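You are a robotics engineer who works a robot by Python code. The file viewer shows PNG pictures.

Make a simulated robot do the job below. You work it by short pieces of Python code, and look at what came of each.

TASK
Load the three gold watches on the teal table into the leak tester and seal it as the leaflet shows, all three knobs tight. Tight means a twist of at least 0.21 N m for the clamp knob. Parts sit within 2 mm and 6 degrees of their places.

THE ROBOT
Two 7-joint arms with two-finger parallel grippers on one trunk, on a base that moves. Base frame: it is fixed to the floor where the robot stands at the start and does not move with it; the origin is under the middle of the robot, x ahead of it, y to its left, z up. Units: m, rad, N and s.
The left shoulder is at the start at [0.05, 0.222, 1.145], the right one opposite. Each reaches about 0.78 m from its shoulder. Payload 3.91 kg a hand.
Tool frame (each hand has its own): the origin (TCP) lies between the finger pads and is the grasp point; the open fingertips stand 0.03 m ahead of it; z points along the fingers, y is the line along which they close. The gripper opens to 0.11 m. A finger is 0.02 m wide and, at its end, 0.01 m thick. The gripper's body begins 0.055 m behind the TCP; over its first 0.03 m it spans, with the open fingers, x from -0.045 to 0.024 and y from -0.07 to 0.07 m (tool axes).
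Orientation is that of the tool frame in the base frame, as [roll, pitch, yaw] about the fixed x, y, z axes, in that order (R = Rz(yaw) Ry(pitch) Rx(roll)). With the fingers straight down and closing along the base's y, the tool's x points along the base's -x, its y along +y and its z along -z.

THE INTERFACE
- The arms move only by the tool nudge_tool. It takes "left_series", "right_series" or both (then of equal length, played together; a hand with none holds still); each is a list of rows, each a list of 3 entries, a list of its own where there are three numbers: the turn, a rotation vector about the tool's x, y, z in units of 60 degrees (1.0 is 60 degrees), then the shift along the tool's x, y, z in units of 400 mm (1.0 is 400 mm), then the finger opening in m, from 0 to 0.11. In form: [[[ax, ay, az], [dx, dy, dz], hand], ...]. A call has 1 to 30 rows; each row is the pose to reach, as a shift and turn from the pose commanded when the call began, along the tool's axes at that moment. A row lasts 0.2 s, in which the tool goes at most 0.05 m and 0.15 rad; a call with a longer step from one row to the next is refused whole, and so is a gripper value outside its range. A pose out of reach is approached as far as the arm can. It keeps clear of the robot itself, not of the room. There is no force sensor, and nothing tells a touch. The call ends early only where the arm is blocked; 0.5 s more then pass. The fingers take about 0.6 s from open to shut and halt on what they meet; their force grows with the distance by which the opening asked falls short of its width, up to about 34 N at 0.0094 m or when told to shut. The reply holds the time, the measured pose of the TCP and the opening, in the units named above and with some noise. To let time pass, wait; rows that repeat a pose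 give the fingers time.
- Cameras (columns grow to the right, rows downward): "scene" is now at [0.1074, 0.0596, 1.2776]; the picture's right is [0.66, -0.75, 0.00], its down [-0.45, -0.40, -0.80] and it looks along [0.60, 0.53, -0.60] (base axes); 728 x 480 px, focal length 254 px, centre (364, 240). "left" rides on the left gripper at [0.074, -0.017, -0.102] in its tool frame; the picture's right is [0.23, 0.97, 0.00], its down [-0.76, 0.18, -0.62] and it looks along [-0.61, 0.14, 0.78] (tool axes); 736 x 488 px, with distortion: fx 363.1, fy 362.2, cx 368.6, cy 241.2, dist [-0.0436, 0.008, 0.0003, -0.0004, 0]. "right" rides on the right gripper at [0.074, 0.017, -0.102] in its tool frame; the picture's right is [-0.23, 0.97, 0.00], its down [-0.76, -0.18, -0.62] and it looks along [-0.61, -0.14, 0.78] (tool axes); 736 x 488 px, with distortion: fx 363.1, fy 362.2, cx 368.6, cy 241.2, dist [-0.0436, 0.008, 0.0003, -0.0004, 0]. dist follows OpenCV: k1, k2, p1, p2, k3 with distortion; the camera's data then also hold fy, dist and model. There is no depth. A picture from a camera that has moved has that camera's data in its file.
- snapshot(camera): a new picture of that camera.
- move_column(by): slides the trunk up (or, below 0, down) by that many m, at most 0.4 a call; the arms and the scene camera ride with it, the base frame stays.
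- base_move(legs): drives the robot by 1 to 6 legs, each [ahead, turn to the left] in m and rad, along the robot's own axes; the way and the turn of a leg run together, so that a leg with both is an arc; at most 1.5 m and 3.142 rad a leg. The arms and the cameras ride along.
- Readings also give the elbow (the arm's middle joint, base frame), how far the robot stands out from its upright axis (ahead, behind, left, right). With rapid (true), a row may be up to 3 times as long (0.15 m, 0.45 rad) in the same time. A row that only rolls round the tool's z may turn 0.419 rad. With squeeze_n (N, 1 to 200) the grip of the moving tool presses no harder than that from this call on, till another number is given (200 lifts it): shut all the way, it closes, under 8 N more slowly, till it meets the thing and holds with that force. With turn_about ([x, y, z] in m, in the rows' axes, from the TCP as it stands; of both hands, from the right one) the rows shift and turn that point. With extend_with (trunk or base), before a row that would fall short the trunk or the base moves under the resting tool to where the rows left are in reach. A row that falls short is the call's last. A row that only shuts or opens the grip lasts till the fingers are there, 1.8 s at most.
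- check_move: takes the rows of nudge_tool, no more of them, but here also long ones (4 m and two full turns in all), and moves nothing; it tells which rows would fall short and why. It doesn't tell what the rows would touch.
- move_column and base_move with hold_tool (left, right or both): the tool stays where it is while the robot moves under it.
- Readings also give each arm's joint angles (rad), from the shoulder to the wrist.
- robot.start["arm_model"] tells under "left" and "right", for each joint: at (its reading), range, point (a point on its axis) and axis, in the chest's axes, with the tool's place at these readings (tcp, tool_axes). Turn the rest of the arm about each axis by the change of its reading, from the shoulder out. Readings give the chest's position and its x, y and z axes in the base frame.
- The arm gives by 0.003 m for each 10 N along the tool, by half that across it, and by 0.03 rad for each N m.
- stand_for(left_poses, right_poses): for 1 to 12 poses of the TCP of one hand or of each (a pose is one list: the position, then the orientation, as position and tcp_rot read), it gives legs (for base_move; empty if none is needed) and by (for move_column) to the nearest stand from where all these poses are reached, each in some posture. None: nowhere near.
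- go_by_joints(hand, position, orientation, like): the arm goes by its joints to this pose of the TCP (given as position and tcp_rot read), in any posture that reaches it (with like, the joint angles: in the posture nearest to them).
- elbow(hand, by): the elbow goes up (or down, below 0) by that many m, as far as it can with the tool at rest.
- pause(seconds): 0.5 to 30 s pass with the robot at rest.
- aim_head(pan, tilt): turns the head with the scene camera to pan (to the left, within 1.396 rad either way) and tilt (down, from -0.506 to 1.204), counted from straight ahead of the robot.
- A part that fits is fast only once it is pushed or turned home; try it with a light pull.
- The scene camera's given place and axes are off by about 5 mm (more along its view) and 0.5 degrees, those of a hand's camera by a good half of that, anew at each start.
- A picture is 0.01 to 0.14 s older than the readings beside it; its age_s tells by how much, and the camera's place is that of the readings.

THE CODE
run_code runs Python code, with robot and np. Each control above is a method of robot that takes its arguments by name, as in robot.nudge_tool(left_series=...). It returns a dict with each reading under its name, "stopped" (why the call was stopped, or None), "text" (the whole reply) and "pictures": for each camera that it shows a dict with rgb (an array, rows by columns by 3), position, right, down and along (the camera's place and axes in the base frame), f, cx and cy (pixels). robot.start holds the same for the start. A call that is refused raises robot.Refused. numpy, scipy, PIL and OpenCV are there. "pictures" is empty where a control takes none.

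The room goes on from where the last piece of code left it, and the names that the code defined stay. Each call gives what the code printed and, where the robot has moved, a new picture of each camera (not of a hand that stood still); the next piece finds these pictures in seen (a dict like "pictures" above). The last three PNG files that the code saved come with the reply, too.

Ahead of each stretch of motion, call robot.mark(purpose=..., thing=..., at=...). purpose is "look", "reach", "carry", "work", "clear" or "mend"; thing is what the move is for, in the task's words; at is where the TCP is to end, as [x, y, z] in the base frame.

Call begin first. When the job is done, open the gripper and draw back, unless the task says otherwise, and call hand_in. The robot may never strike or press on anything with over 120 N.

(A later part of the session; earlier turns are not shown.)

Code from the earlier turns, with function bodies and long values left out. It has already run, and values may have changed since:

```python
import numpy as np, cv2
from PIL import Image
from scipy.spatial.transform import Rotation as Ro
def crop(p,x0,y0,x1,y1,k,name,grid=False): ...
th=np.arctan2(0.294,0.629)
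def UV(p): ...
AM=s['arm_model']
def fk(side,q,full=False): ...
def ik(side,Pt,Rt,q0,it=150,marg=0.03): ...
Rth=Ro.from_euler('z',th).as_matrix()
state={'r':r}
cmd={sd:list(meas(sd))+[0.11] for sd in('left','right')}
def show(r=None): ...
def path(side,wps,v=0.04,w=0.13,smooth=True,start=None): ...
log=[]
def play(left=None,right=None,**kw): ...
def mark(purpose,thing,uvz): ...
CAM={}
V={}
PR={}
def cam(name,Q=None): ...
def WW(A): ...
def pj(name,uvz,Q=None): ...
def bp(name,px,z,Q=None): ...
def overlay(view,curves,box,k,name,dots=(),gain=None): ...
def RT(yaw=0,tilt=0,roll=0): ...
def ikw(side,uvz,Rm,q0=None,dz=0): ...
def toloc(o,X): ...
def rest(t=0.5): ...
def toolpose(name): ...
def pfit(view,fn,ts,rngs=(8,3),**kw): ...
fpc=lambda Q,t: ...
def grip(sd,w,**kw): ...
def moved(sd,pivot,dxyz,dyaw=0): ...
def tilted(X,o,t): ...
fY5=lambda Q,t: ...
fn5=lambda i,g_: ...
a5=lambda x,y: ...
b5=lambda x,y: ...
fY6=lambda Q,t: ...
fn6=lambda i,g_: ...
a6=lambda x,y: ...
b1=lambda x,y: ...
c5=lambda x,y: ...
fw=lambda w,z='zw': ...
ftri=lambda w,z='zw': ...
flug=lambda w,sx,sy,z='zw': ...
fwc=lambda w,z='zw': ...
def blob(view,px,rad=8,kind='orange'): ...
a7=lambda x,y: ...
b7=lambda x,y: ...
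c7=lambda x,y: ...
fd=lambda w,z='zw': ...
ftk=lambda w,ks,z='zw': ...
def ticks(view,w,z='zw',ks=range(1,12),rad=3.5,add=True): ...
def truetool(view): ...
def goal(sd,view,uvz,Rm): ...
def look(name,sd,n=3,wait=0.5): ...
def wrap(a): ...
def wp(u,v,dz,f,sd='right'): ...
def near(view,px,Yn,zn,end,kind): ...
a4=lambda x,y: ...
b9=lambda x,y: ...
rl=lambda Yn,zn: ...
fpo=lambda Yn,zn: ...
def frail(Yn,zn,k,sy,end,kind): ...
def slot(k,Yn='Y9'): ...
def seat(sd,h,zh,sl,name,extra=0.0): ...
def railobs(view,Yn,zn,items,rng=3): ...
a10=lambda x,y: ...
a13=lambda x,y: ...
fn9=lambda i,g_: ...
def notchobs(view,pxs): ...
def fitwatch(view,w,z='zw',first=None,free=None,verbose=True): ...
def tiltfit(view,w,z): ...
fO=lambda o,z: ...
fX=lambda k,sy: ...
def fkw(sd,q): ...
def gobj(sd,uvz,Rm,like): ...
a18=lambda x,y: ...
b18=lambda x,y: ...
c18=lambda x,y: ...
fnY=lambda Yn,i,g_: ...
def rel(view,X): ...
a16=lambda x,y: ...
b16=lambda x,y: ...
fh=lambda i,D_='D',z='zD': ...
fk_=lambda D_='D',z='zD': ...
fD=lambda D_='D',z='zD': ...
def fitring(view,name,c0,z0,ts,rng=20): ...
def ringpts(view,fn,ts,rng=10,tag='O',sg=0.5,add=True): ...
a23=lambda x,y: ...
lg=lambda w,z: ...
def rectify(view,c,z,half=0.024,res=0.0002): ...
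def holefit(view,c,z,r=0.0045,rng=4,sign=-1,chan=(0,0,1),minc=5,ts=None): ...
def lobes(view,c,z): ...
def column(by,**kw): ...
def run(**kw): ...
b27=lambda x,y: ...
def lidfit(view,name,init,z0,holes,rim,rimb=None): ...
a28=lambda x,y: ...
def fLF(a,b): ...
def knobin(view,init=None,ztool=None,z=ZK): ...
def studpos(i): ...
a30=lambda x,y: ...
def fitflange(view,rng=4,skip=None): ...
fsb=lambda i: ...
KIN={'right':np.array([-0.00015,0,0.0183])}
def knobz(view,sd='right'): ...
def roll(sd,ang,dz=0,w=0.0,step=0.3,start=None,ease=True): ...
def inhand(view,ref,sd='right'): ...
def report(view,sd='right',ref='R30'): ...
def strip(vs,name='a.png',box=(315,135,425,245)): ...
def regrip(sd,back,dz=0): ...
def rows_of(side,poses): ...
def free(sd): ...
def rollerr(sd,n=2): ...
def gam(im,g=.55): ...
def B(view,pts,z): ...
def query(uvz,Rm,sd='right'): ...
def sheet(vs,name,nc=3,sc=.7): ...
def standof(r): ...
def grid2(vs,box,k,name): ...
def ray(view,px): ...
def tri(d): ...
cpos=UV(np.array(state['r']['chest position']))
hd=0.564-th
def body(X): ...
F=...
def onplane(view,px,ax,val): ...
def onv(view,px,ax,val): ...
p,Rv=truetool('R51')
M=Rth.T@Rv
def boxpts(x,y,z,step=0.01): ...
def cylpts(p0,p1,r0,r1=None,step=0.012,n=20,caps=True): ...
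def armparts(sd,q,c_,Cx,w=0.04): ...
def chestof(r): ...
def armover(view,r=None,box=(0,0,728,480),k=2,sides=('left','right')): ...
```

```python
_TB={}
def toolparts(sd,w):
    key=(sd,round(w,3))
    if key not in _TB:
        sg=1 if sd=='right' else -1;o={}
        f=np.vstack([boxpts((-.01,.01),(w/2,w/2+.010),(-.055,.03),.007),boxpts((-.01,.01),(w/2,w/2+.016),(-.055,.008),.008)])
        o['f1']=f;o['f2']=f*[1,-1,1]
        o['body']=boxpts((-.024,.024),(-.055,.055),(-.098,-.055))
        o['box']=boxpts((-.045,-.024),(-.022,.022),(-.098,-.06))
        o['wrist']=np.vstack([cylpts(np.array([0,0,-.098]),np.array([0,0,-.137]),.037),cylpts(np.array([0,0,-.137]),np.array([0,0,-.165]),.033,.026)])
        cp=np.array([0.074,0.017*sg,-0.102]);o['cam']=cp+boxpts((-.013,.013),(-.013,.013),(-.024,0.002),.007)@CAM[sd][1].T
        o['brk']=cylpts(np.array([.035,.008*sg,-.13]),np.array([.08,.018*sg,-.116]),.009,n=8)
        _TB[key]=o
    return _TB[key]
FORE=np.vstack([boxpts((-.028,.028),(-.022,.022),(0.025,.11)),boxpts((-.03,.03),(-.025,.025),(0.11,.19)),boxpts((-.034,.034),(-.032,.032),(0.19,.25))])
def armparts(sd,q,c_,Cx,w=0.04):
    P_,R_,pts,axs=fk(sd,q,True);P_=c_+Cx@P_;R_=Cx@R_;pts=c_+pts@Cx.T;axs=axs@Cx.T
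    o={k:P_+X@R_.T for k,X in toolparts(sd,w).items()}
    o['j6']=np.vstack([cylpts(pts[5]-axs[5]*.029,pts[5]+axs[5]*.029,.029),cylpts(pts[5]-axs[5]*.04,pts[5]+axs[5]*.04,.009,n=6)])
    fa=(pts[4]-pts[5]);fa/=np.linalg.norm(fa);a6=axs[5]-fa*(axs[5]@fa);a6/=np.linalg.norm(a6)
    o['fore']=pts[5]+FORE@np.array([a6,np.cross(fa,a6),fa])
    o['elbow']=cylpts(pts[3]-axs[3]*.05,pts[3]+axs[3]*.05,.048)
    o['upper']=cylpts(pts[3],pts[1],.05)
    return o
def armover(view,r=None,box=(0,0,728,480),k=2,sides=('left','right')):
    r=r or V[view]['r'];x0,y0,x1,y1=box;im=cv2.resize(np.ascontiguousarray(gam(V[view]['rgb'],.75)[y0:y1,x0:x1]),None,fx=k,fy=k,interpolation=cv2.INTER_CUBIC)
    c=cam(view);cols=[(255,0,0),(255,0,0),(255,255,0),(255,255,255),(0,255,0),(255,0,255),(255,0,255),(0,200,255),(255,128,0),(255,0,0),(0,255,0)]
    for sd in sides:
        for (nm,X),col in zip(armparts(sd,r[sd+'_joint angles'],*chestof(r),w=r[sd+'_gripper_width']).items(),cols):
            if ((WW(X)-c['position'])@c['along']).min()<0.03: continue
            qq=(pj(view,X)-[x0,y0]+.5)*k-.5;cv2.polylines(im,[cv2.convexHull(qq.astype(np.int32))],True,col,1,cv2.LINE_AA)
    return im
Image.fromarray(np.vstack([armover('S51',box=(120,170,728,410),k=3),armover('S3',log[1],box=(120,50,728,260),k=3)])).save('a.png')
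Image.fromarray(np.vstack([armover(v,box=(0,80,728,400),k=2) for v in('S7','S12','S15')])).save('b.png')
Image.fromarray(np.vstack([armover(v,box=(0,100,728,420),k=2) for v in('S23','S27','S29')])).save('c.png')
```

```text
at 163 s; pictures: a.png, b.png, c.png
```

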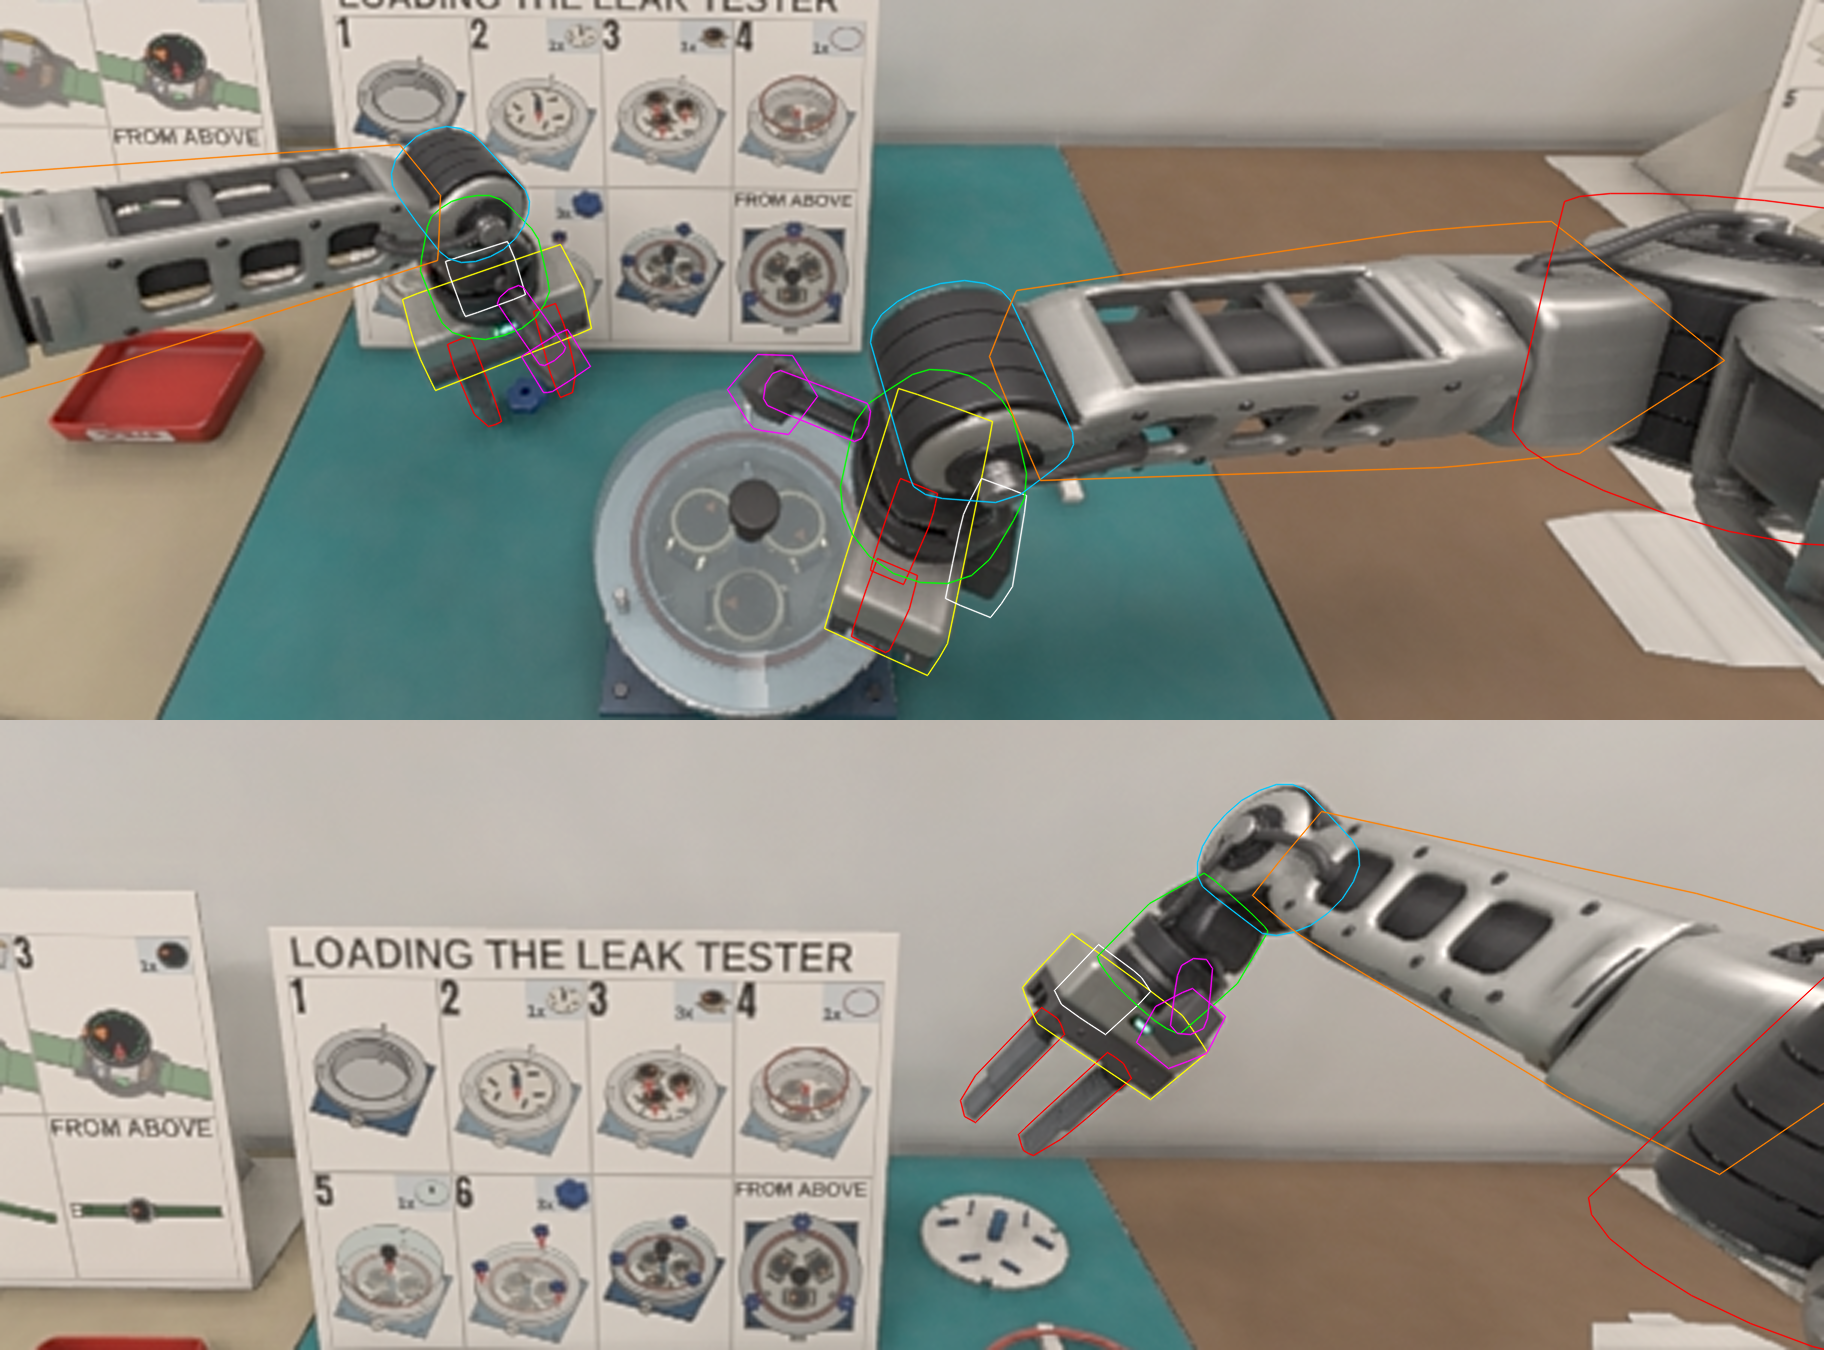

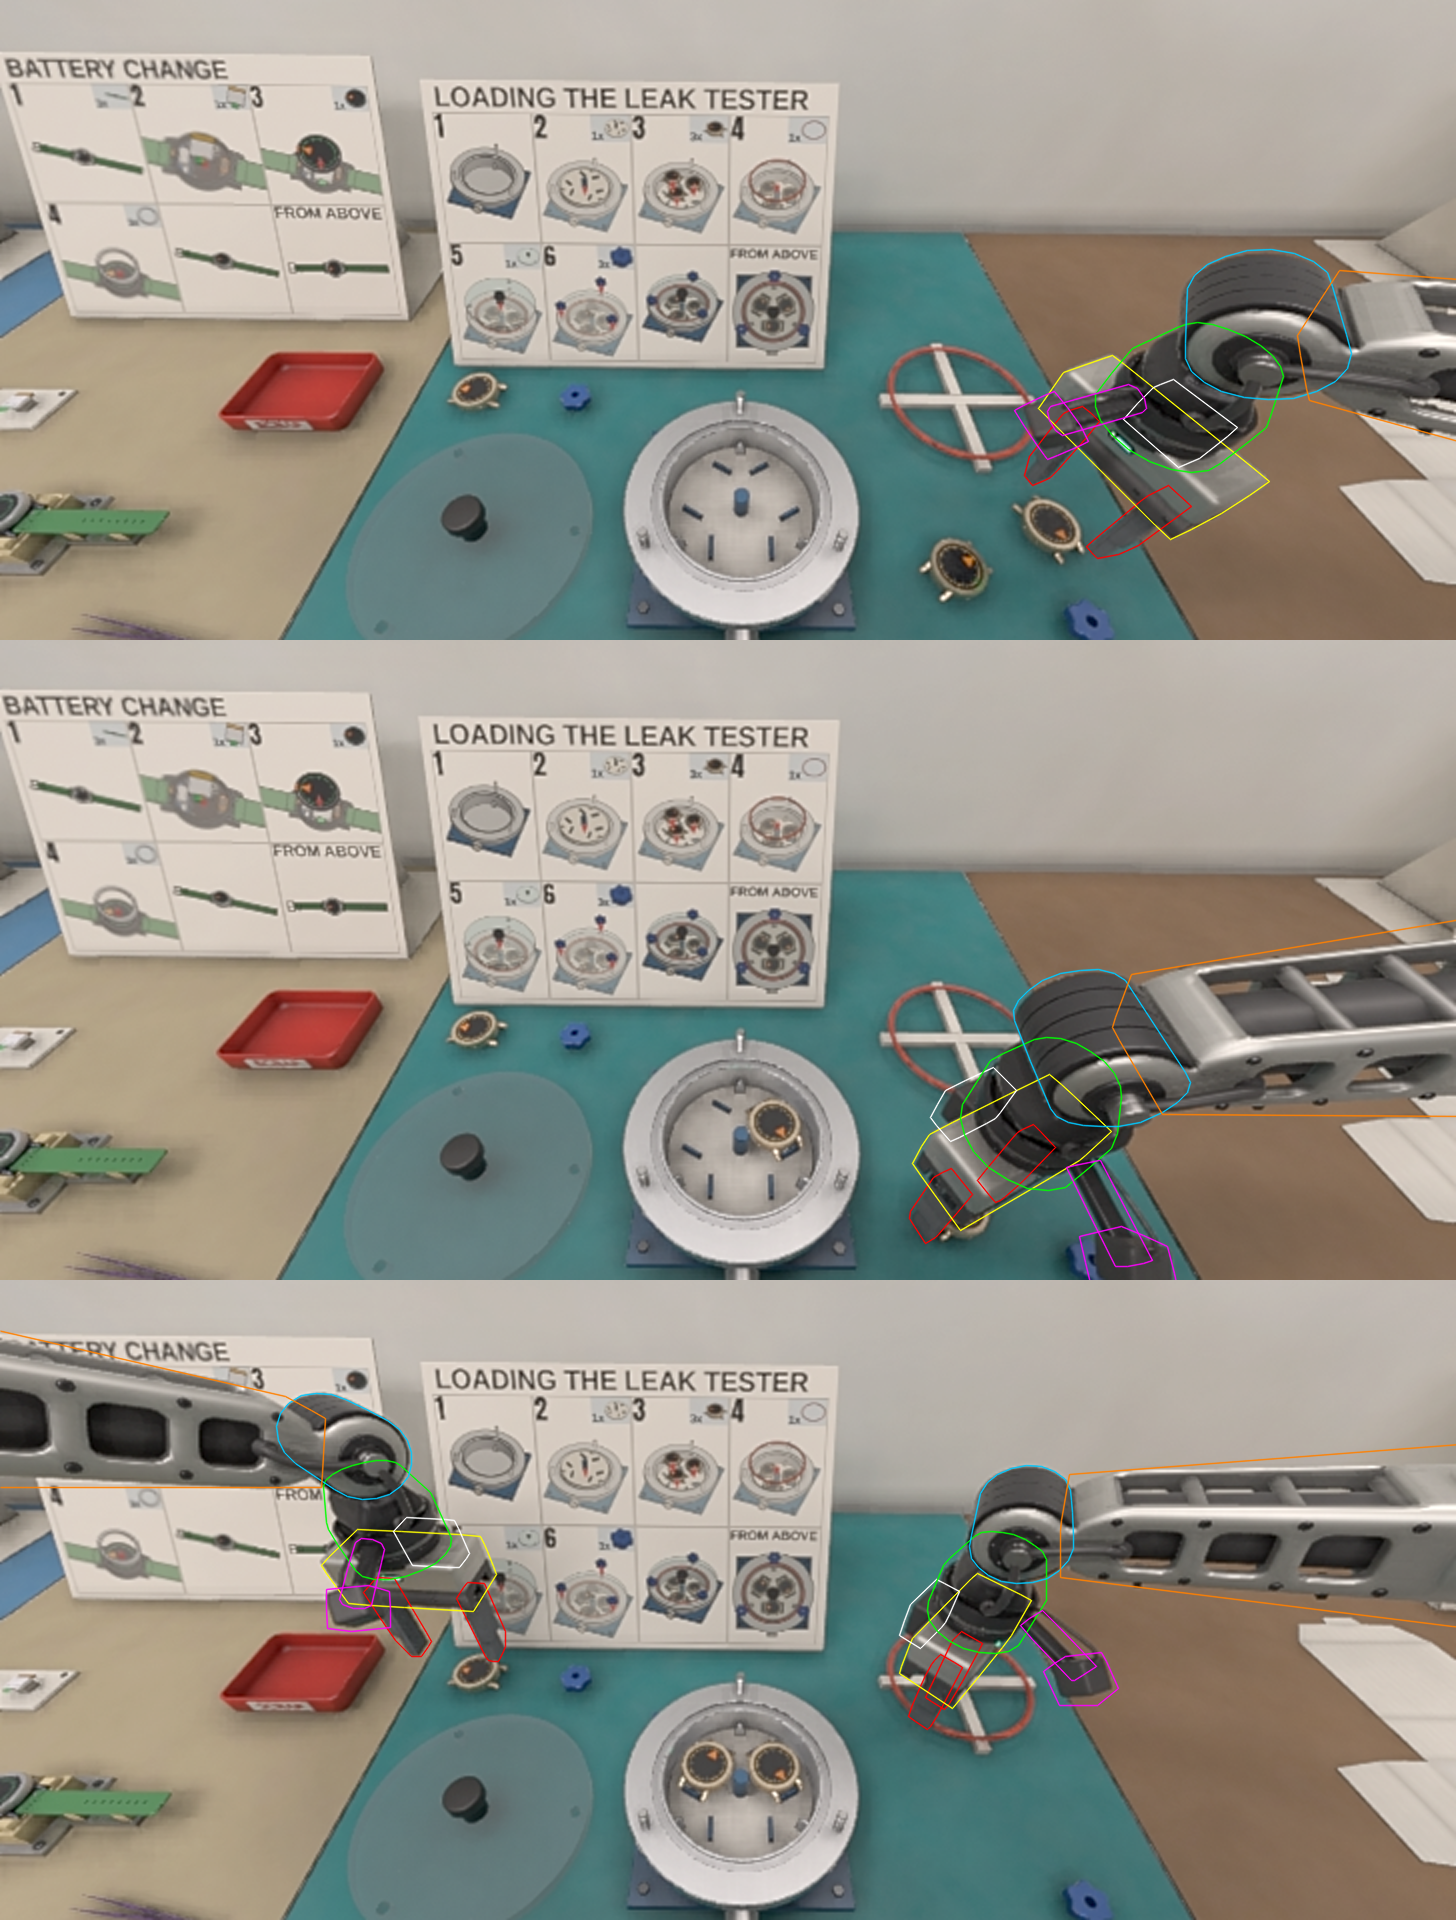

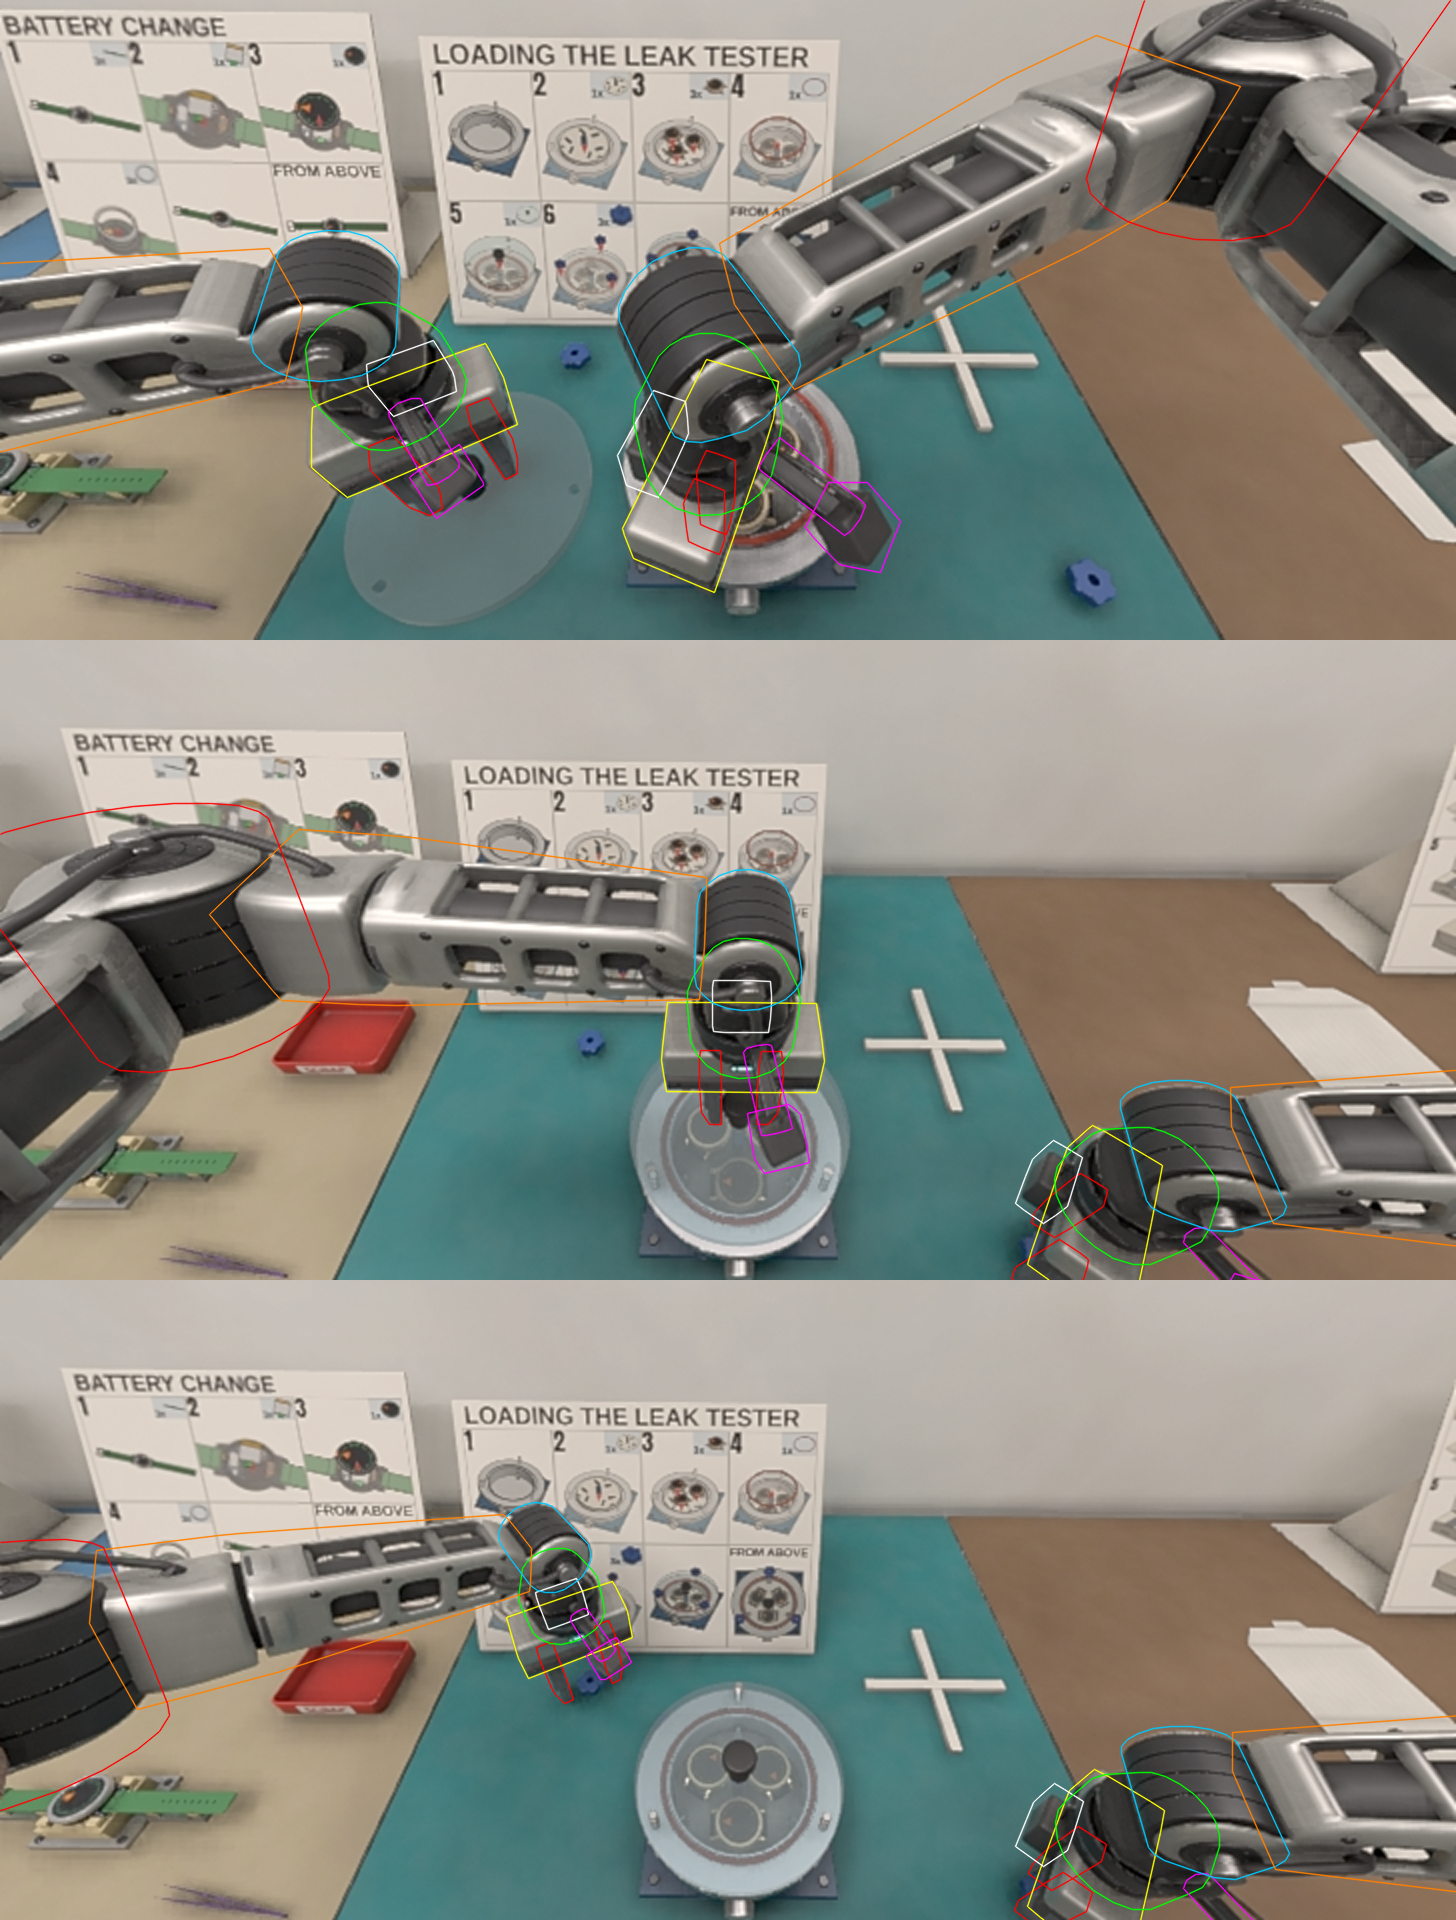

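```python
from scipy.optimize import minimize
print(PR['LF'])
K3=np.array([0.555,0.118,0.8385]);WALL=0.62
def sdbox(P_,lo,hi):
    d=np.maximum(lo-P_,P_-hi);return np.linalg.norm(np.maximum(d,0),axis=1)+np.minimum(d.max(1),0)
def sdtri(p,T):
    d=np.full(len(p),9.);ins=np.ones(len(p),bool)
    for a,b in zip(T,np.roll(T,-1,0)):
        e=b-a;t=np.clip((p-a)@e/(e@e),0,1);d=np.minimum(d,np.linalg.norm(p-a-t[:,None]*e,axis=1));ins&=(e[0]*(p-a)[:,1]-e[1]*(p-a)[:,0])>=0
    return np.where(ins,-d,d)
RIB=np.array([[0.325,0.826],[0.502,0.826],[0.44,1.04]])
def obst(P_):
    u0,vR,z0,vL,le,ln,yw=PR['LF'];du=P_[:,0]-u0;dz=P_[:,2]-z0
    L=np.c_[du*np.cos(le)-dz*np.sin(le),P_[:,1],du*np.sin(le)+dz*np.cos(le)]
    o={'board':sdbox(L,np.array([0,vR,0]),np.array([.007,vL,ln]))}
    dt=sdtri(P_[:,[0,2]],RIB)
    for nm,vv in(('rib',-0.021),('rib2',0.231)):
        dv=np.abs(P_[:,1]-vv)-.003;o[nm]=np.hypot(np.maximum(dt,0),np.maximum(dv,0))+np.minimum(np.maximum(dt,dv),0)
    o['foot']=sdbox(P_,np.array([u0,vR,.8]),np.array([.513,vL,.826]))
    o['wall']=WALL-P_[:,0]
    o['table']=sdbox(P_,np.array([0.003,-2,.79]),np.array([.7,2,.82]))
    o['tester']=sdbox(P_,np.array([0.045,-.11,.8]),np.array([.25,.095,.915]))
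    return o
def chestat(s): return np.array([s[0],s[1],s[3]]),Ro.from_euler('z',s[2]).as_matrix()
def clear(sd,q,s,w=0.042,detail=False):
    parts=armparts(sd,q,*chestat(s),w=w);out={}
    ks=list(parts);P_=np.vstack([parts[k] for k in ks]);ix=np.cumsum([0]+[len(parts[k]) for k in ks])
    for nm,d in obst(P_).items():
        m=np.minimum.reduceat(d,ix[:-1])
        for k,x in zip(ks,m):
            if k in('f1','f2') and nm=='table': continue
            out[k+'-'+nm]=x
    return out
def hipgap(s):
    c=np.array([[x,y] for x in(-.06,.055) for y in(-.17,.17)]);return 0.003-(s[0]+(c@np.array([np.cos(s[2]),-np.sin(s[2])]))).max()
def toolat(sd,q,s):
    c_,Cx=chestat(s);P_,R_=fk(sd,q);return c_+Cx@P_,Cx@R_
def optim(sd,q0,s0,hip=0.015,zmax=1.238,fixs=False,tiltmax=None,K=None,jm=0.06):
    K=K3 if K is None else K;rg=np.array(AM[sd]['range'])
    def eq(x):
        P_,R_=toolat(sd,x[:7],x[7:11]);return np.r_[(P_+R_[:,2]*0.022-(K-[0,0,0.006]))*10,R_[2,1]]
    def ine(x):
        c=np.array(list(clear(sd,x[:7],x[7:11]).values()));e=[(hipgap(x[7:11])-hip)*10] if not fixs else []
        if tiltmax is not None: e.append(-toolat(sd,x[:7],x[7:11])[1][2,2]-np.cos(tiltmax))
        return np.r_[(c-x[11])*10,e]
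    bd=[(a+jm,b-jm) for a,b in rg];bd[3]=(0.25,bd[3][1])
    bd+=[(v,v) for v in s0] if fixs else [(-.4,0),(-.25,.25),(-2,2),(0.95,zmax)]
    r=minimize(lambda x:-x[11]*10,np.r_[q0,s0,-0.02],method='SLSQP',bounds=bd+[(-.1,.1)],constraints=[dict(type='eq',fun=eq),dict(type='ineq',fun=ine)],options=dict(maxiter=60,eps=1e-4,ftol=1e-4))
    return r.x,np.abs(eq(r.x)).max()
def descr(sd,x):
    P_,R_=toolat(sd,x[:7],x[7:11]);c=clear(sd,x[:7],x[7:11]);w_=sorted(c,key=c.get)[:5];c_,Cx=chestat(x[7:11]);pts=c_+fk(sd,x[:7],True)[2]@Cx.T
    print(sd,'clear',round(min(c.values()),4),'stand',x[7:11].round(3),'q',x[:7].round(2),'z',R_[:,2].round(2),'x',R_[:,0].round(2),'sh',pts[1].round(3),'el',pts[3].round(3),'wr',pts[5].round(3),{k:round(c[k],3) for k in w_})
def seed(sd,s,R_,rng):
    c_,Cx=chestat(s);P_=K3-[0,0,.006]-R_[:,2]*.022;rg=np.array(AM[sd]['range'])
    return ik(sd,Cx.T@(P_-c_),Cx.T@R_,rng.uniform(rg[:,0],rg[:,1])*.6+[.6,.5,0,0,0,0,0],it=60)
import time;t0=time.time();rng=np.random.default_rng(0);res=[]
for it in range(8):
    s=np.array([-0.185,0.0,1.3,1.23]);R_=Rth.T@RT(rng.choice([1.57,-1.57,0]),0,0)
    if it%2: R_=Ro.from_euler('x',0.9).as_matrix()@Rth.T@RT(rng.choice([1.57,-1.57]),0,0);s[1]=-.15;s[3]=1.1
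    q,e=seed('right',s,R_,rng);x,ee=optim('right',q,s);res.append(x)
    if ee<0.01: descr('right',x)
    if time.time()-t0>80: break
print(time.time()-t0)
```

```text
[ 0.31885865 -0.10483742  0.82641643  0.31473902  0.52823619  0.29897905
 -0.00478933]
right clear -0.0022 stand [-0.191 -0.155  1.319  1.095] q [ 1.82  1.43 -2.5   0.87 -0.02  0.82 -1.61] z [-0.01  0.77 -0.64] x [-0.01  0.64  0.77] sh [ 0.036 -0.162  1.095] el [ 0.334 -0.181  1.092] wr [ 0.556 -0.046  0.968] {'fore-board': np.float64(-0.002), 'body-wall': np.float64(0.009), 'f2-foot': np.float64(0.009), 'wrist-wall': np.float64(0.027), 'f1-wall': np.float64(0.028)}
right clear -0.0027 stand [-0.218  0.019  1.238  1.235] q [ 0.82  0.69  1.58  0.65 -0.45 -1.4   1.58] z [ 0.09  0.36 -0.93] x [0.23 0.9  0.38] sh [ 0.008 -0.006  1.235] el [0.254 0.075 1.087] wr [0.535 0.041 1.029] {'fore-board': np.float64(-0.003), 'f2-foot': np.float64(0.01), 'body-wall': np.float64(0.013), 'cam-wall': np.float64(0.021), 'f1-wall': np.float64(0.028)}
right clear -0.0025 stand [-0.193 -0.174  1.286  1.003] q [ 2.15  0.84  2.46  0.94 -1.83 -1.16  1.17] z [-0.    0.81 -0.59] x [-0.    0.59  0.81] sh [ 0.034 -0.188  1.003] el [ 0.303 -0.094  1.092] wr [ 0.555 -0.053  0.958] {'fore-board': np.float64(-0.002), 'f2-foot': np.float64(0.008), 'fore-rib': np.float64(0.009), 'body-wall': np.float64(0.01), 'box-table': np.float64(0.025)}
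right clear 0.0107 stand [-0.184  0.071  1.536  1.238] q [-1.02  1.64 -0.59  0.8   0.05  0.83  2.94] z [-0.02 -0.   -1.  ] x [-0.98 -0.19  0.02] sh [0.04  0.114 1.238] el [0.338 0.121 1.229] wr [0.56  0.119 1.044] {'fore-board': np.float64(0.011), 'box-wall': np.float64(0.014), 'wrist-wall': np.float64(0.025), 'f1-foot': np.float64(0.026), 'body-wall': np.float64(0.028)}
right clear 0.0109 stand [-0.186 -0.242  1.483  0.95 ] q [ 0.21  1.57 -0.06  0.89 -1.13  1.15 -0.83] z [ 0.02  0.68 -0.73] x [0.02 0.73 0.68] sh [ 0.039 -0.212  0.95 ] el [ 0.338 -0.218  0.954] wr [ 0.552 -0.027  0.987] {'f2-foot': np.float64(0.011), 'body-wall': np.float64(0.011), 'fore-board': np.float64(0.011), 'j6-wall': np.float64(0.028), 'f1-wall': np.float64(0.028)}
right clear 0.0011 stand [-0.221 -0.024  1.36   1.155] q [ 1.77  1.    2.5   0.71  0.75  1.03 -1.48] z [ 0.03  0.17 -0.99] x [0.19 0.97 0.17] sh [ 0.007 -0.022  1.155] el [0.29  0.072 1.17 ] wr [0.548 0.082 1.041] {'fore-board': np.float64(0.001), 'body-wall': np.float64(0.009), 'f2-foot': np.float64(0.01), 'cam-wall': np.float64(0.017), 'f1-wall': np.float64(0.027)}
right clear -0.0021 stand [-0.199  0.004  1.146  1.143] q [ 1.03  0.59  1.56  0.9  -0.39 -1.72 -1.84] z [ 0.03  0.62 -0.79] x [-0.03 -0.79 -0.62] sh [ 0.024 -0.042  1.143] el [0.273 0.069 1.021] wr [ 0.549 -0.012  1.   ] {'fore-board': np.float64(-0.002), 'fore-rib': np.float64(0.003), 'f1-foot': np.float64(0.011), 'body-wall': np.float64(0.011), 'cam-rib': np.float64(0.027)}
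39.40248703956604
at 163 s; pictures: none, as the robot has not moved
```

```python
seenst={}
for sd in('right','left'):
  for v in (-0.2,-0.12,-0.04,0.04,0.12,0.2):
    for u in (0.53,0.55,0.565,0.58,0.59):
        r=query((u,v,1.05),RT(0),sd);s=standof(r)
        if s is None: print(sd,u,v,'None');break
        sg=-1 if sd=='right' else 1
        sh=s[:2]+np.array([[np.cos(s[2]),-np.sin(s[2])],[np.sin(s[2]),np.cos(s[2])]])@[0.05,sg*0.222]
        print(sd,u,v,'stand',s,'sh',sh.round(3),'d',round(np.linalg.norm([u-sh[0],v-sh[1],1.24-s[3]]),3),'hipgap',round(hipgap(s),3))
```

```text
right 0.53 -0.2 stand [-0.187 -0.     0.651  1.233] sh [-0.013 -0.146] d 0.545 hipgap 0.043
right 0.55 -0.2 None
right 0.53 -0.12 stand [-0.187 -0.     0.651  1.233] sh [-0.013 -0.146] d 0.543 hipgap 0.043
right 0.55 -0.12 stand [-0.196  0.074  1.174  1.233] sh [0.028 0.034] d 0.544 hipgap 0.021
right 0.565 -0.12 None
right 0.53 -0.04 stand [-0.196  0.074  1.174  1.233] sh [0.028 0.034] d 0.507 hipgap 0.021
right 0.55 -0.04 stand [-0.196  0.074  1.174  1.233] sh [0.028 0.034] d 0.527 hipgap 0.021
right 0.565 -0.04 stand [-0.196  0.074  1.174  1.233] sh [0.028 0.034] d 0.542 hipgap 0.021
right 0.58 -0.04 None
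right 0.53 0.04 stand [-0.196  0.074  1.174  1.233] sh [0.028 0.034] d 0.502 hipgap 0.021
right 0.55 0.04 stand [-0.196  0.074  1.174  1.233] sh [0.028 0.034] d 0.522 hipgap 0.021
right 0.565 0.04 stand [-0.196  0.074  1.174  1.233] sh [0.028 0.034] d 0.537 hipgap 0.021
right 0.58 0.04 stand [-0.196  0.074  1.174  1.233] sh [0.028 0.034] d 0.552 hipgap 0.021
right 0.59 0.04 None
right 0.53 0.12 stand [-0.196  0.074  1.174  1.233] sh [0.028 0.034] d 0.509 hipgap 0.021
right 0.55 0.12 stand [-0.196  0.074  1.174  1.233] sh [0.028 0.034] d 0.529 hipgap 0.021
right 0.565 0.12 stand [-0.196  0.074  1.174  1.233] sh [0.028 0.034] d 0.544 hipgap 0.021
right 0.58 0.12 stand [-0.187 -0.     1.698  1.233] sh [0.027 0.078] d 0.555 hipgap 0.014
right 0.59 0.12 None
right 0.53 0.2 stand [-0.196  0.074  1.174  1.233] sh [0.028 0.034] d 0.529 hipgap 0.021
right 0.55 0.2 stand [-0.196  0.074  1.174  1.233] sh [0.028 0.034] d 0.548 hipgap 0.021
right 0.565 0.2 stand [-0.187 -0.     1.698  1.233] sh [0.027 0.078] d 0.552 hipgap 0.014
right 0.58 0.2 None
left 0.53 -0.2 stand [-0.187 -0.    -1.444  1.233] sh [ 0.04  -0.022] d 0.522 hipgap 0.014
left 0.55 -0.2 stand [-0.187 -0.    -1.444  1.233] sh [ 0.04  -0.022] d 0.541 hipgap 0.014
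left 0.565 -0.2 stand [-0.187 -0.    -1.444  1.233] sh [ 0.04  -0.022] d 0.555 hipgap 0.014
left 0.58 -0.2 None
left 0.53 -0.12 stand [-0.187 -0.    -1.444  1.233] sh [ 0.04  -0.022] d 0.5 hipgap 0.014
left 0.55 -0.12 stand [-0.187 -0.    -1.444  1.233] sh [ 0.04  -0.022] d 0.52 hipgap 0.014
left 0.565 -0.12 stand [-0.187 -0.    -1.444  1.233] sh [ 0.04  -0.022] d 0.535 hipgap 0.014
left 0.58 -0.12 stand [-0.187 -0.    -1.444  1.233] sh [ 0.04  -0.022] d 0.549 hipgap 0.014
left 0.59 -0.12 None
left 0.53 -0.04 stand [-0.187 -0.    -1.444  1.233] sh [ 0.04  -0.022] d 0.491 hipgap 0.014
left 0.55 -0.04 stand [-0.187 -0.    -1.444  1.233] sh [ 0.04  -0.022] d 0.511 hipgap 0.014
left 0.565 -0.04 stand [-0.187 -0.    -1.444  1.233] sh [ 0.04  -0.022] d 0.526 hipgap 0.014
left 0.58 -0.04 stand [-0.187 -0.    -1.444  1.233] sh [ 0.04  -0.022] d 0.541 hipgap 0.014
left 0.59 -0.04 stand [-0.187 -0.    -1.444  1.233] sh [ 0.04  -0.022] d 0.551 hipgap 0.014
left 0.53 0.04 stand [-0.187 -0.    -1.444  1.233] sh [ 0.04  -0.022] d 0.494 hipgap 0.014
left 0.55 0.04 stand [-0.187 -0.    -1.444  1.233] sh [ 0.04  -0.022] d 0.514 hipgap 0.014
left 0.565 0.04 stand [-0.187 -0.    -1.444  1.233] sh [ 0.04  -0.022] d 0.529 hipgap 0.014
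left 0.58 0.04 stand [-0.187 -0.    -1.444  1.233] sh [ 0.04  -0.022] d 0.544 hipgap 0.014
left 0.59 0.04 stand [-0.187 -0.    -1.444  1.233] sh [ 0.04  -0.022] d 0.554 hipgap 0.014
left 0.53 0.12 stand [-0.196  0.074 -0.92   1.233] sh [0.011 0.169] d 0.521 hipgap 0.03
left 0.55 0.12 stand [-0.196  0.074 -0.92   1.233] sh [0.011 0.169] d 0.541 hipgap 0.03
left 0.565 0.12 stand [-0.187 -0.    -1.444  1.233] sh [ 0.04  -0.022] d 0.544 hipgap 0.014
left 0.58 0.12 stand [-0.196  0.074 -1.444  1.233] sh [0.031 0.052] d 0.554 hipgap 0.023
left 0.59 0.12 None
left 0.53 0.2 stand [-0.196  0.074 -0.92   1.233] sh [0.011 0.169] d 0.52 hipgap 0.03
left 0.55 0.2 stand [-0.196  0.074 -0.92   1.233] sh [0.011 0.169] d 0.54 hipgap 0.03
left 0.565 0.2 stand [-0.196  0.074 -0.92   1.233] sh [0.011 0.169] d 0.555 hipgap 0.03
left 0.58 0.2 None
at 163 s; pictures: scene
```

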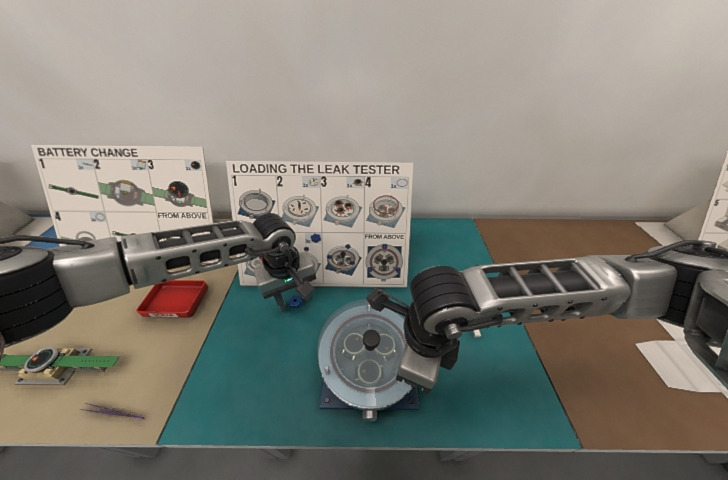

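```python
c3=bp('R3b',[[587,83.2]],0.8385)[0];print(c3)
def outline(c,ph,z,n=72):
    a=np.arange(n)*2*np.pi/n;r=0.0138+0.0022*np.cos(6*(a-ph));return np.c_[c[0]+r*np.cos(a),c[1]+r*np.sin(a),np.full(n,z)]
ims=[overlay('R3b',[outline(c3,ph,0.8385,36)],(560,58,612,108),6,None) for ph in np.arange(0,6)*np.pi/18]
Image.fromarray(np.hstack(ims)).save('a.png')
def swivel(sd,q,s):
    c_,Cx=chestat(s);pts=c_+fk(sd,q,True)[2]@Cx.T;d=pts[5]-pts[1];d/=np.linalg.norm(d);up=np.array([0,0,1.])-d*d[2];up/=np.linalg.norm(up);e=pts[3]-pts[1];return np.arctan2(e@np.cross(d,up),e@up)
def iks(sd,s,P_,R_,q0,sw=0,it=60):
    """pose in table coordinates with a given elbow swivel (0 = up)"""
    from scipy.optimize import least_squares
    rg=np.array(AM[sd]['range']);q0=np.clip(q0,rg[:,0]+.04,rg[:,1]-.04)
    def f(q):
        p,Rm=toolat(sd,q,s);return np.r_[p-P_,.2*Ro.from_matrix(Rm@R_.T).as_rotvec(),.05*wrap(swivel(sd,q,s)-sw),1e-4*(q-q0)]
    r=least_squares(f,q0,bounds=(rg[:,0]+.03,rg[:,1]-.03),max_nfev=it);return r.x,np.linalg.norm(r.fun[:7])
sT=np.array([-0.189,0.07,1.53,1.238])
def RTt(yaw,tilt=0,lean=0): return Ro.from_euler('y',lean).as_matrix()@Rth.T@RT(yaw,tilt)
for yaw in np.arange(-3,4)*0.5236:
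  for lean in(-0.05,0,0.05,0.1):
    R_=RTt(yaw,0,lean);P_=K3-[0,0,.006]-R_[:,2]*.026
    q,e=iks('right',sT,P_,R_,np.array([0,1.6,-1.57,.8,0,.85,np.clip(-yaw+3,-2.9,2.9) if yaw>0 else -yaw-3]))
    c=clear('right',q,sT);w_=sorted(c,key=c.get)[:3]
    print(round(yaw,2),lean,'e',round(e,4),q.round(2),{k:float(round(c[k],3)) for k in w_})
```

```text
[0.55164958 0.11302618 0.8385    ]
-1.57 -0.05 e 0.0 [-0.54  1.68 -1.03  0.91 -0.    0.7  -1.56] {'fore-board': 0.006, 'f2-foot': 0.011, 'body-wall': 0.014}
-1.57 0 e 0.0 [-0.81  1.65 -0.76  0.82 -0.    0.81 -1.56] {'fore-board': 0.009, 'body-wall': 0.01, 'f2-foot': 0.011}
-1.57 0.05 e 0.0029 [-1.12  1.62 -0.43  0.74 -0.03  0.89 -1.55] {'body-wall': 0.006, 'f2-foot': 0.011, 'fore-board': 0.012}
-1.57 0.1 e 0.0 [ 0.69  1.49 -2.26  0.56  0.    1.05 -1.56] {'body-wall': -0.002, 'fore-board': 0.007, 'wrist-wall': 0.012}
-1.05 -0.05 e 0.0 [-0.54  1.68 -1.03  0.91 -0.    0.7  -2.08] {'fore-board': 0.006, 'body-wall': 0.009, 'f2-foot': 0.01}
-1.05 0 e 0.0 [-0.81  1.65 -0.76  0.82 -0.    0.81 -2.08] {'body-wall': 0.005, 'fore-board': 0.009, 'f2-foot': 0.01}
-1.05 0.05 e 0.0029 [-1.12  1.62 -0.43  0.74 -0.03  0.89 -2.07] {'body-wall': 0.002, 'f2-foot': 0.01, 'fore-board': 0.012}
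-1.05 0.1 e 0.0 [ 0.69  1.49 -2.26  0.55  0.    1.05 -2.08] {'body-wall': -0.007, 'fore-board': 0.007, 'box-wall': 0.011}
-0.52 -0.05 e 0.0 [-0.54  1.68 -1.03  0.91 -0.    0.7  -2.6 ] {'fore-board': 0.006, 'f2-foot': 0.018, 'box-wall': 0.019}
-0.52 0 e 0.0 [-0.82  1.65 -0.75  0.81 -0.    0.81 -2.6 ] {'fore-board': 0.009, 'box-wall': 0.015, 'body-wall': 0.017}
-0.52 0.05 e 0.0029 [-1.12  1.62 -0.43  0.74 -0.03  0.89 -2.6 ] {'box-wall': 0.011, 'fore-board': 0.012, 'body-wall': 0.013}
-0.52 0.1 e 0.0 [ 0.68  1.49 -2.26  0.55  0.    1.05 -2.61] {'box-wall': 0.003, 'body-wall': 0.005, 'fore-board': 0.007}
0.0 -0.05 e 0.0091 [ 0.    1.66 -1.44  0.93 -0.25  0.69 -2.97] {'fore-board': 0.003, 'box-wall': 0.025, 'f2-foot': 0.031}
0.0 0 e 0.011 [ 0.04  1.63 -1.45  0.84 -0.26  0.79 -2.97] {'fore-board': 0.006, 'box-wall': 0.022, 'f2-foot': 0.031}
0.0 0.05 e 0.0131 [ 0.06  1.59 -1.45  0.75 -0.28  0.89 -2.97] {'fore-board': 0.008, 'box-wall': 0.017, 'wrist-wall': 0.024}
0.0 0.1 e 0.0157 [ 0.13  1.54 -1.5   0.65 -0.29  0.99 -2.97] {'fore-board': 0.008, 'box-wall': 0.012, 'j6-wall': 0.018}
0.52 -0.05 e 0.0 [-0.54  1.68 -1.03  0.91 -0.    0.7   2.63] {'fore-board': 0.006, 'f1-foot': 0.018, 'box-wall': 0.019}
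0.52 0 e 0.0 [-0.82  1.65 -0.75  0.81 -0.    0.81  2.63] {'fore-board': 0.009, 'box-wall': 0.015, 'body-wall': 0.017}
0.52 0.05 e 0.003 [-1.12  1.62 -0.43  0.74 -0.03  0.89  2.64] {'box-wall': 0.011, 'fore-board': 0.012, 'body-wall': 0.013}
0.52 0.1 e 0.0 [ 0.68  1.49 -2.25  0.55  0.    1.05  2.63] {'box-wall': 0.003, 'body-wall': 0.005, 'fore-board': 0.007}
1.05 -0.05 e 0.0 [-0.54  1.68 -1.03  0.91 -0.    0.7   2.11] {'fore-board': 0.006, 'body-wall': 0.009, 'f1-foot': 0.01}
1.05 0 e 0.0 [-0.82  1.65 -0.75  0.81 -0.    0.81  2.11] {'body-wall': 0.005, 'fore-board': 0.009, 'f1-foot': 0.01}
1.05 0.05 e 0.003 [-1.12  1.62 -0.43  0.74 -0.03  0.89  2.12] {'body-wall': 0.002, 'f1-foot': 0.01, 'fore-board': 0.012}
1.05 0.1 e 0.0 [ 0.68  1.49 -2.26  0.55  0.    1.05  2.11] {'body-wall': -0.007, 'fore-board': 0.007, 'box-wall': 0.011}
1.57 -0.05 e 0.0 [-0.54  1.68 -1.03  0.91 -0.    0.7   1.59] {'fore-board': 0.006, 'f1-foot': 0.011, 'body-wall': 0.014}
1.57 0 e 0.0 [-0.82  1.65 -0.75  0.81 -0.    0.81  1.59] {'fore-board': 0.009, 'body-wall': 0.01, 'f1-foot': 0.011}
1.57 0.05 e 0.0029 [-1.12  1.62 -0.43  0.74 -0.03  0.89  1.59] {'body-wall': 0.006, 'f1-foot': 0.011, 'fore-board': 0.012}
1.57 0.1 e 0.0 [ 0.69  1.49 -2.26  0.55  0.    1.05  1.58] {'body-wall': -0.002, 'fore-board': 0.007, 'wrist-wall': 0.012}
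at 163 s; pictures: a.png
```

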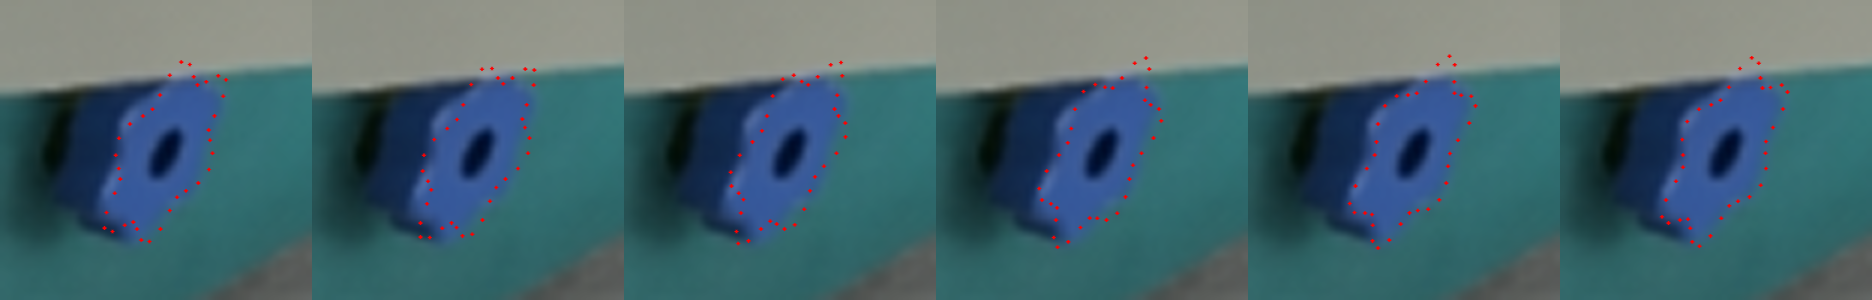

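```python
KIN['left']=np.array([0,0,0.0183]);sp=studpos(1);print(sp)
pr=UV(cmd['right'][0]);Rr=cmd['right'][1]
mark('clear','clamp knob 1: let go; left hand closes on clamp knob 2',pr)
play(left=[(cmd['left'][0],cmd['left'][1],0.0)],right=[(cmd['right'][0],Rr,0.044)],squeeze_n=13)
print(state['r']['left_gripper_width'],state['r']['right_gripper_width'])
pl=UV(cmd['left'][0]);yL=0.49+2*np.pi/3
pR=path('right',[((pr[0],pr[1],pr[2]+0.04),Rr,0.044),((0.085,-0.13,1.0),RT(-2.15),0.044),((0.05,-0.28,1.08),RT(-2.55),0.044)],v=0.04)
pL=path('left',[((pl[0]-0.003,pl[1],pl[2]+0.04),cmd['left'][1],0),((0.23,0.145,0.945),RT(1.0),0),((0.13,0.085,0.952),RT(2.2),0),((sp[0],sp[1],0.9345),RT(yL),0)],v=0.04,w=0.14)
print(len(pR),len(pL))
q=state['r']['left_joint angles']
for p_,R_,_ in pL: q,e=ikw('left',UV(p_),R_,q)
print(q.round(2),e)
if 0.026<state['r']['left_gripper_width']<0.029:
    mark('carry','clamp knob 2 to the front-left stud',(sp[0],sp[1],0.9345))
    run(left=pL,right=pR,squeeze_n=13)
    look('L52','left');look('R52','right',wait=0);show()
```

```text
[0.10205286 0.06696814 0.89091958]
0.0272 0.0443
9 17
[ 1.14  0.4  -1.55  2.08 -1.99  1.63  0.98] 0.00011282945914045123
right hand would fall short: row 4, 5, 6, 7, 8, 9, 10, 11, 12, 13, 14, 15, 16, 17 (row 4: joint 4 at its end (1 is at the shoulder); short by 0.021 m and 0.052 rad; the last pose is in reach with the trunk moved by -0.1 m; with extend_with the robot looks for a place from which the rows are in reach)
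Traceback (most recent call last):
  File "code116", line 15, in <module>
    run(left=pL,right=pR,squeeze_n=13)
    ~~~^^^^^^^^^^^^^^^^^^^^^^^^^^^^^^^
  File "code72", line 5, in run
    if not ck.startswith('every'): print(ck);raise RuntimeError('not run')
                                             ^^^^^^^^^^^^^^^^^^^^^^^^^^^^^
RuntimeError: not run
at 164 s; pictures: scene, right, left
```

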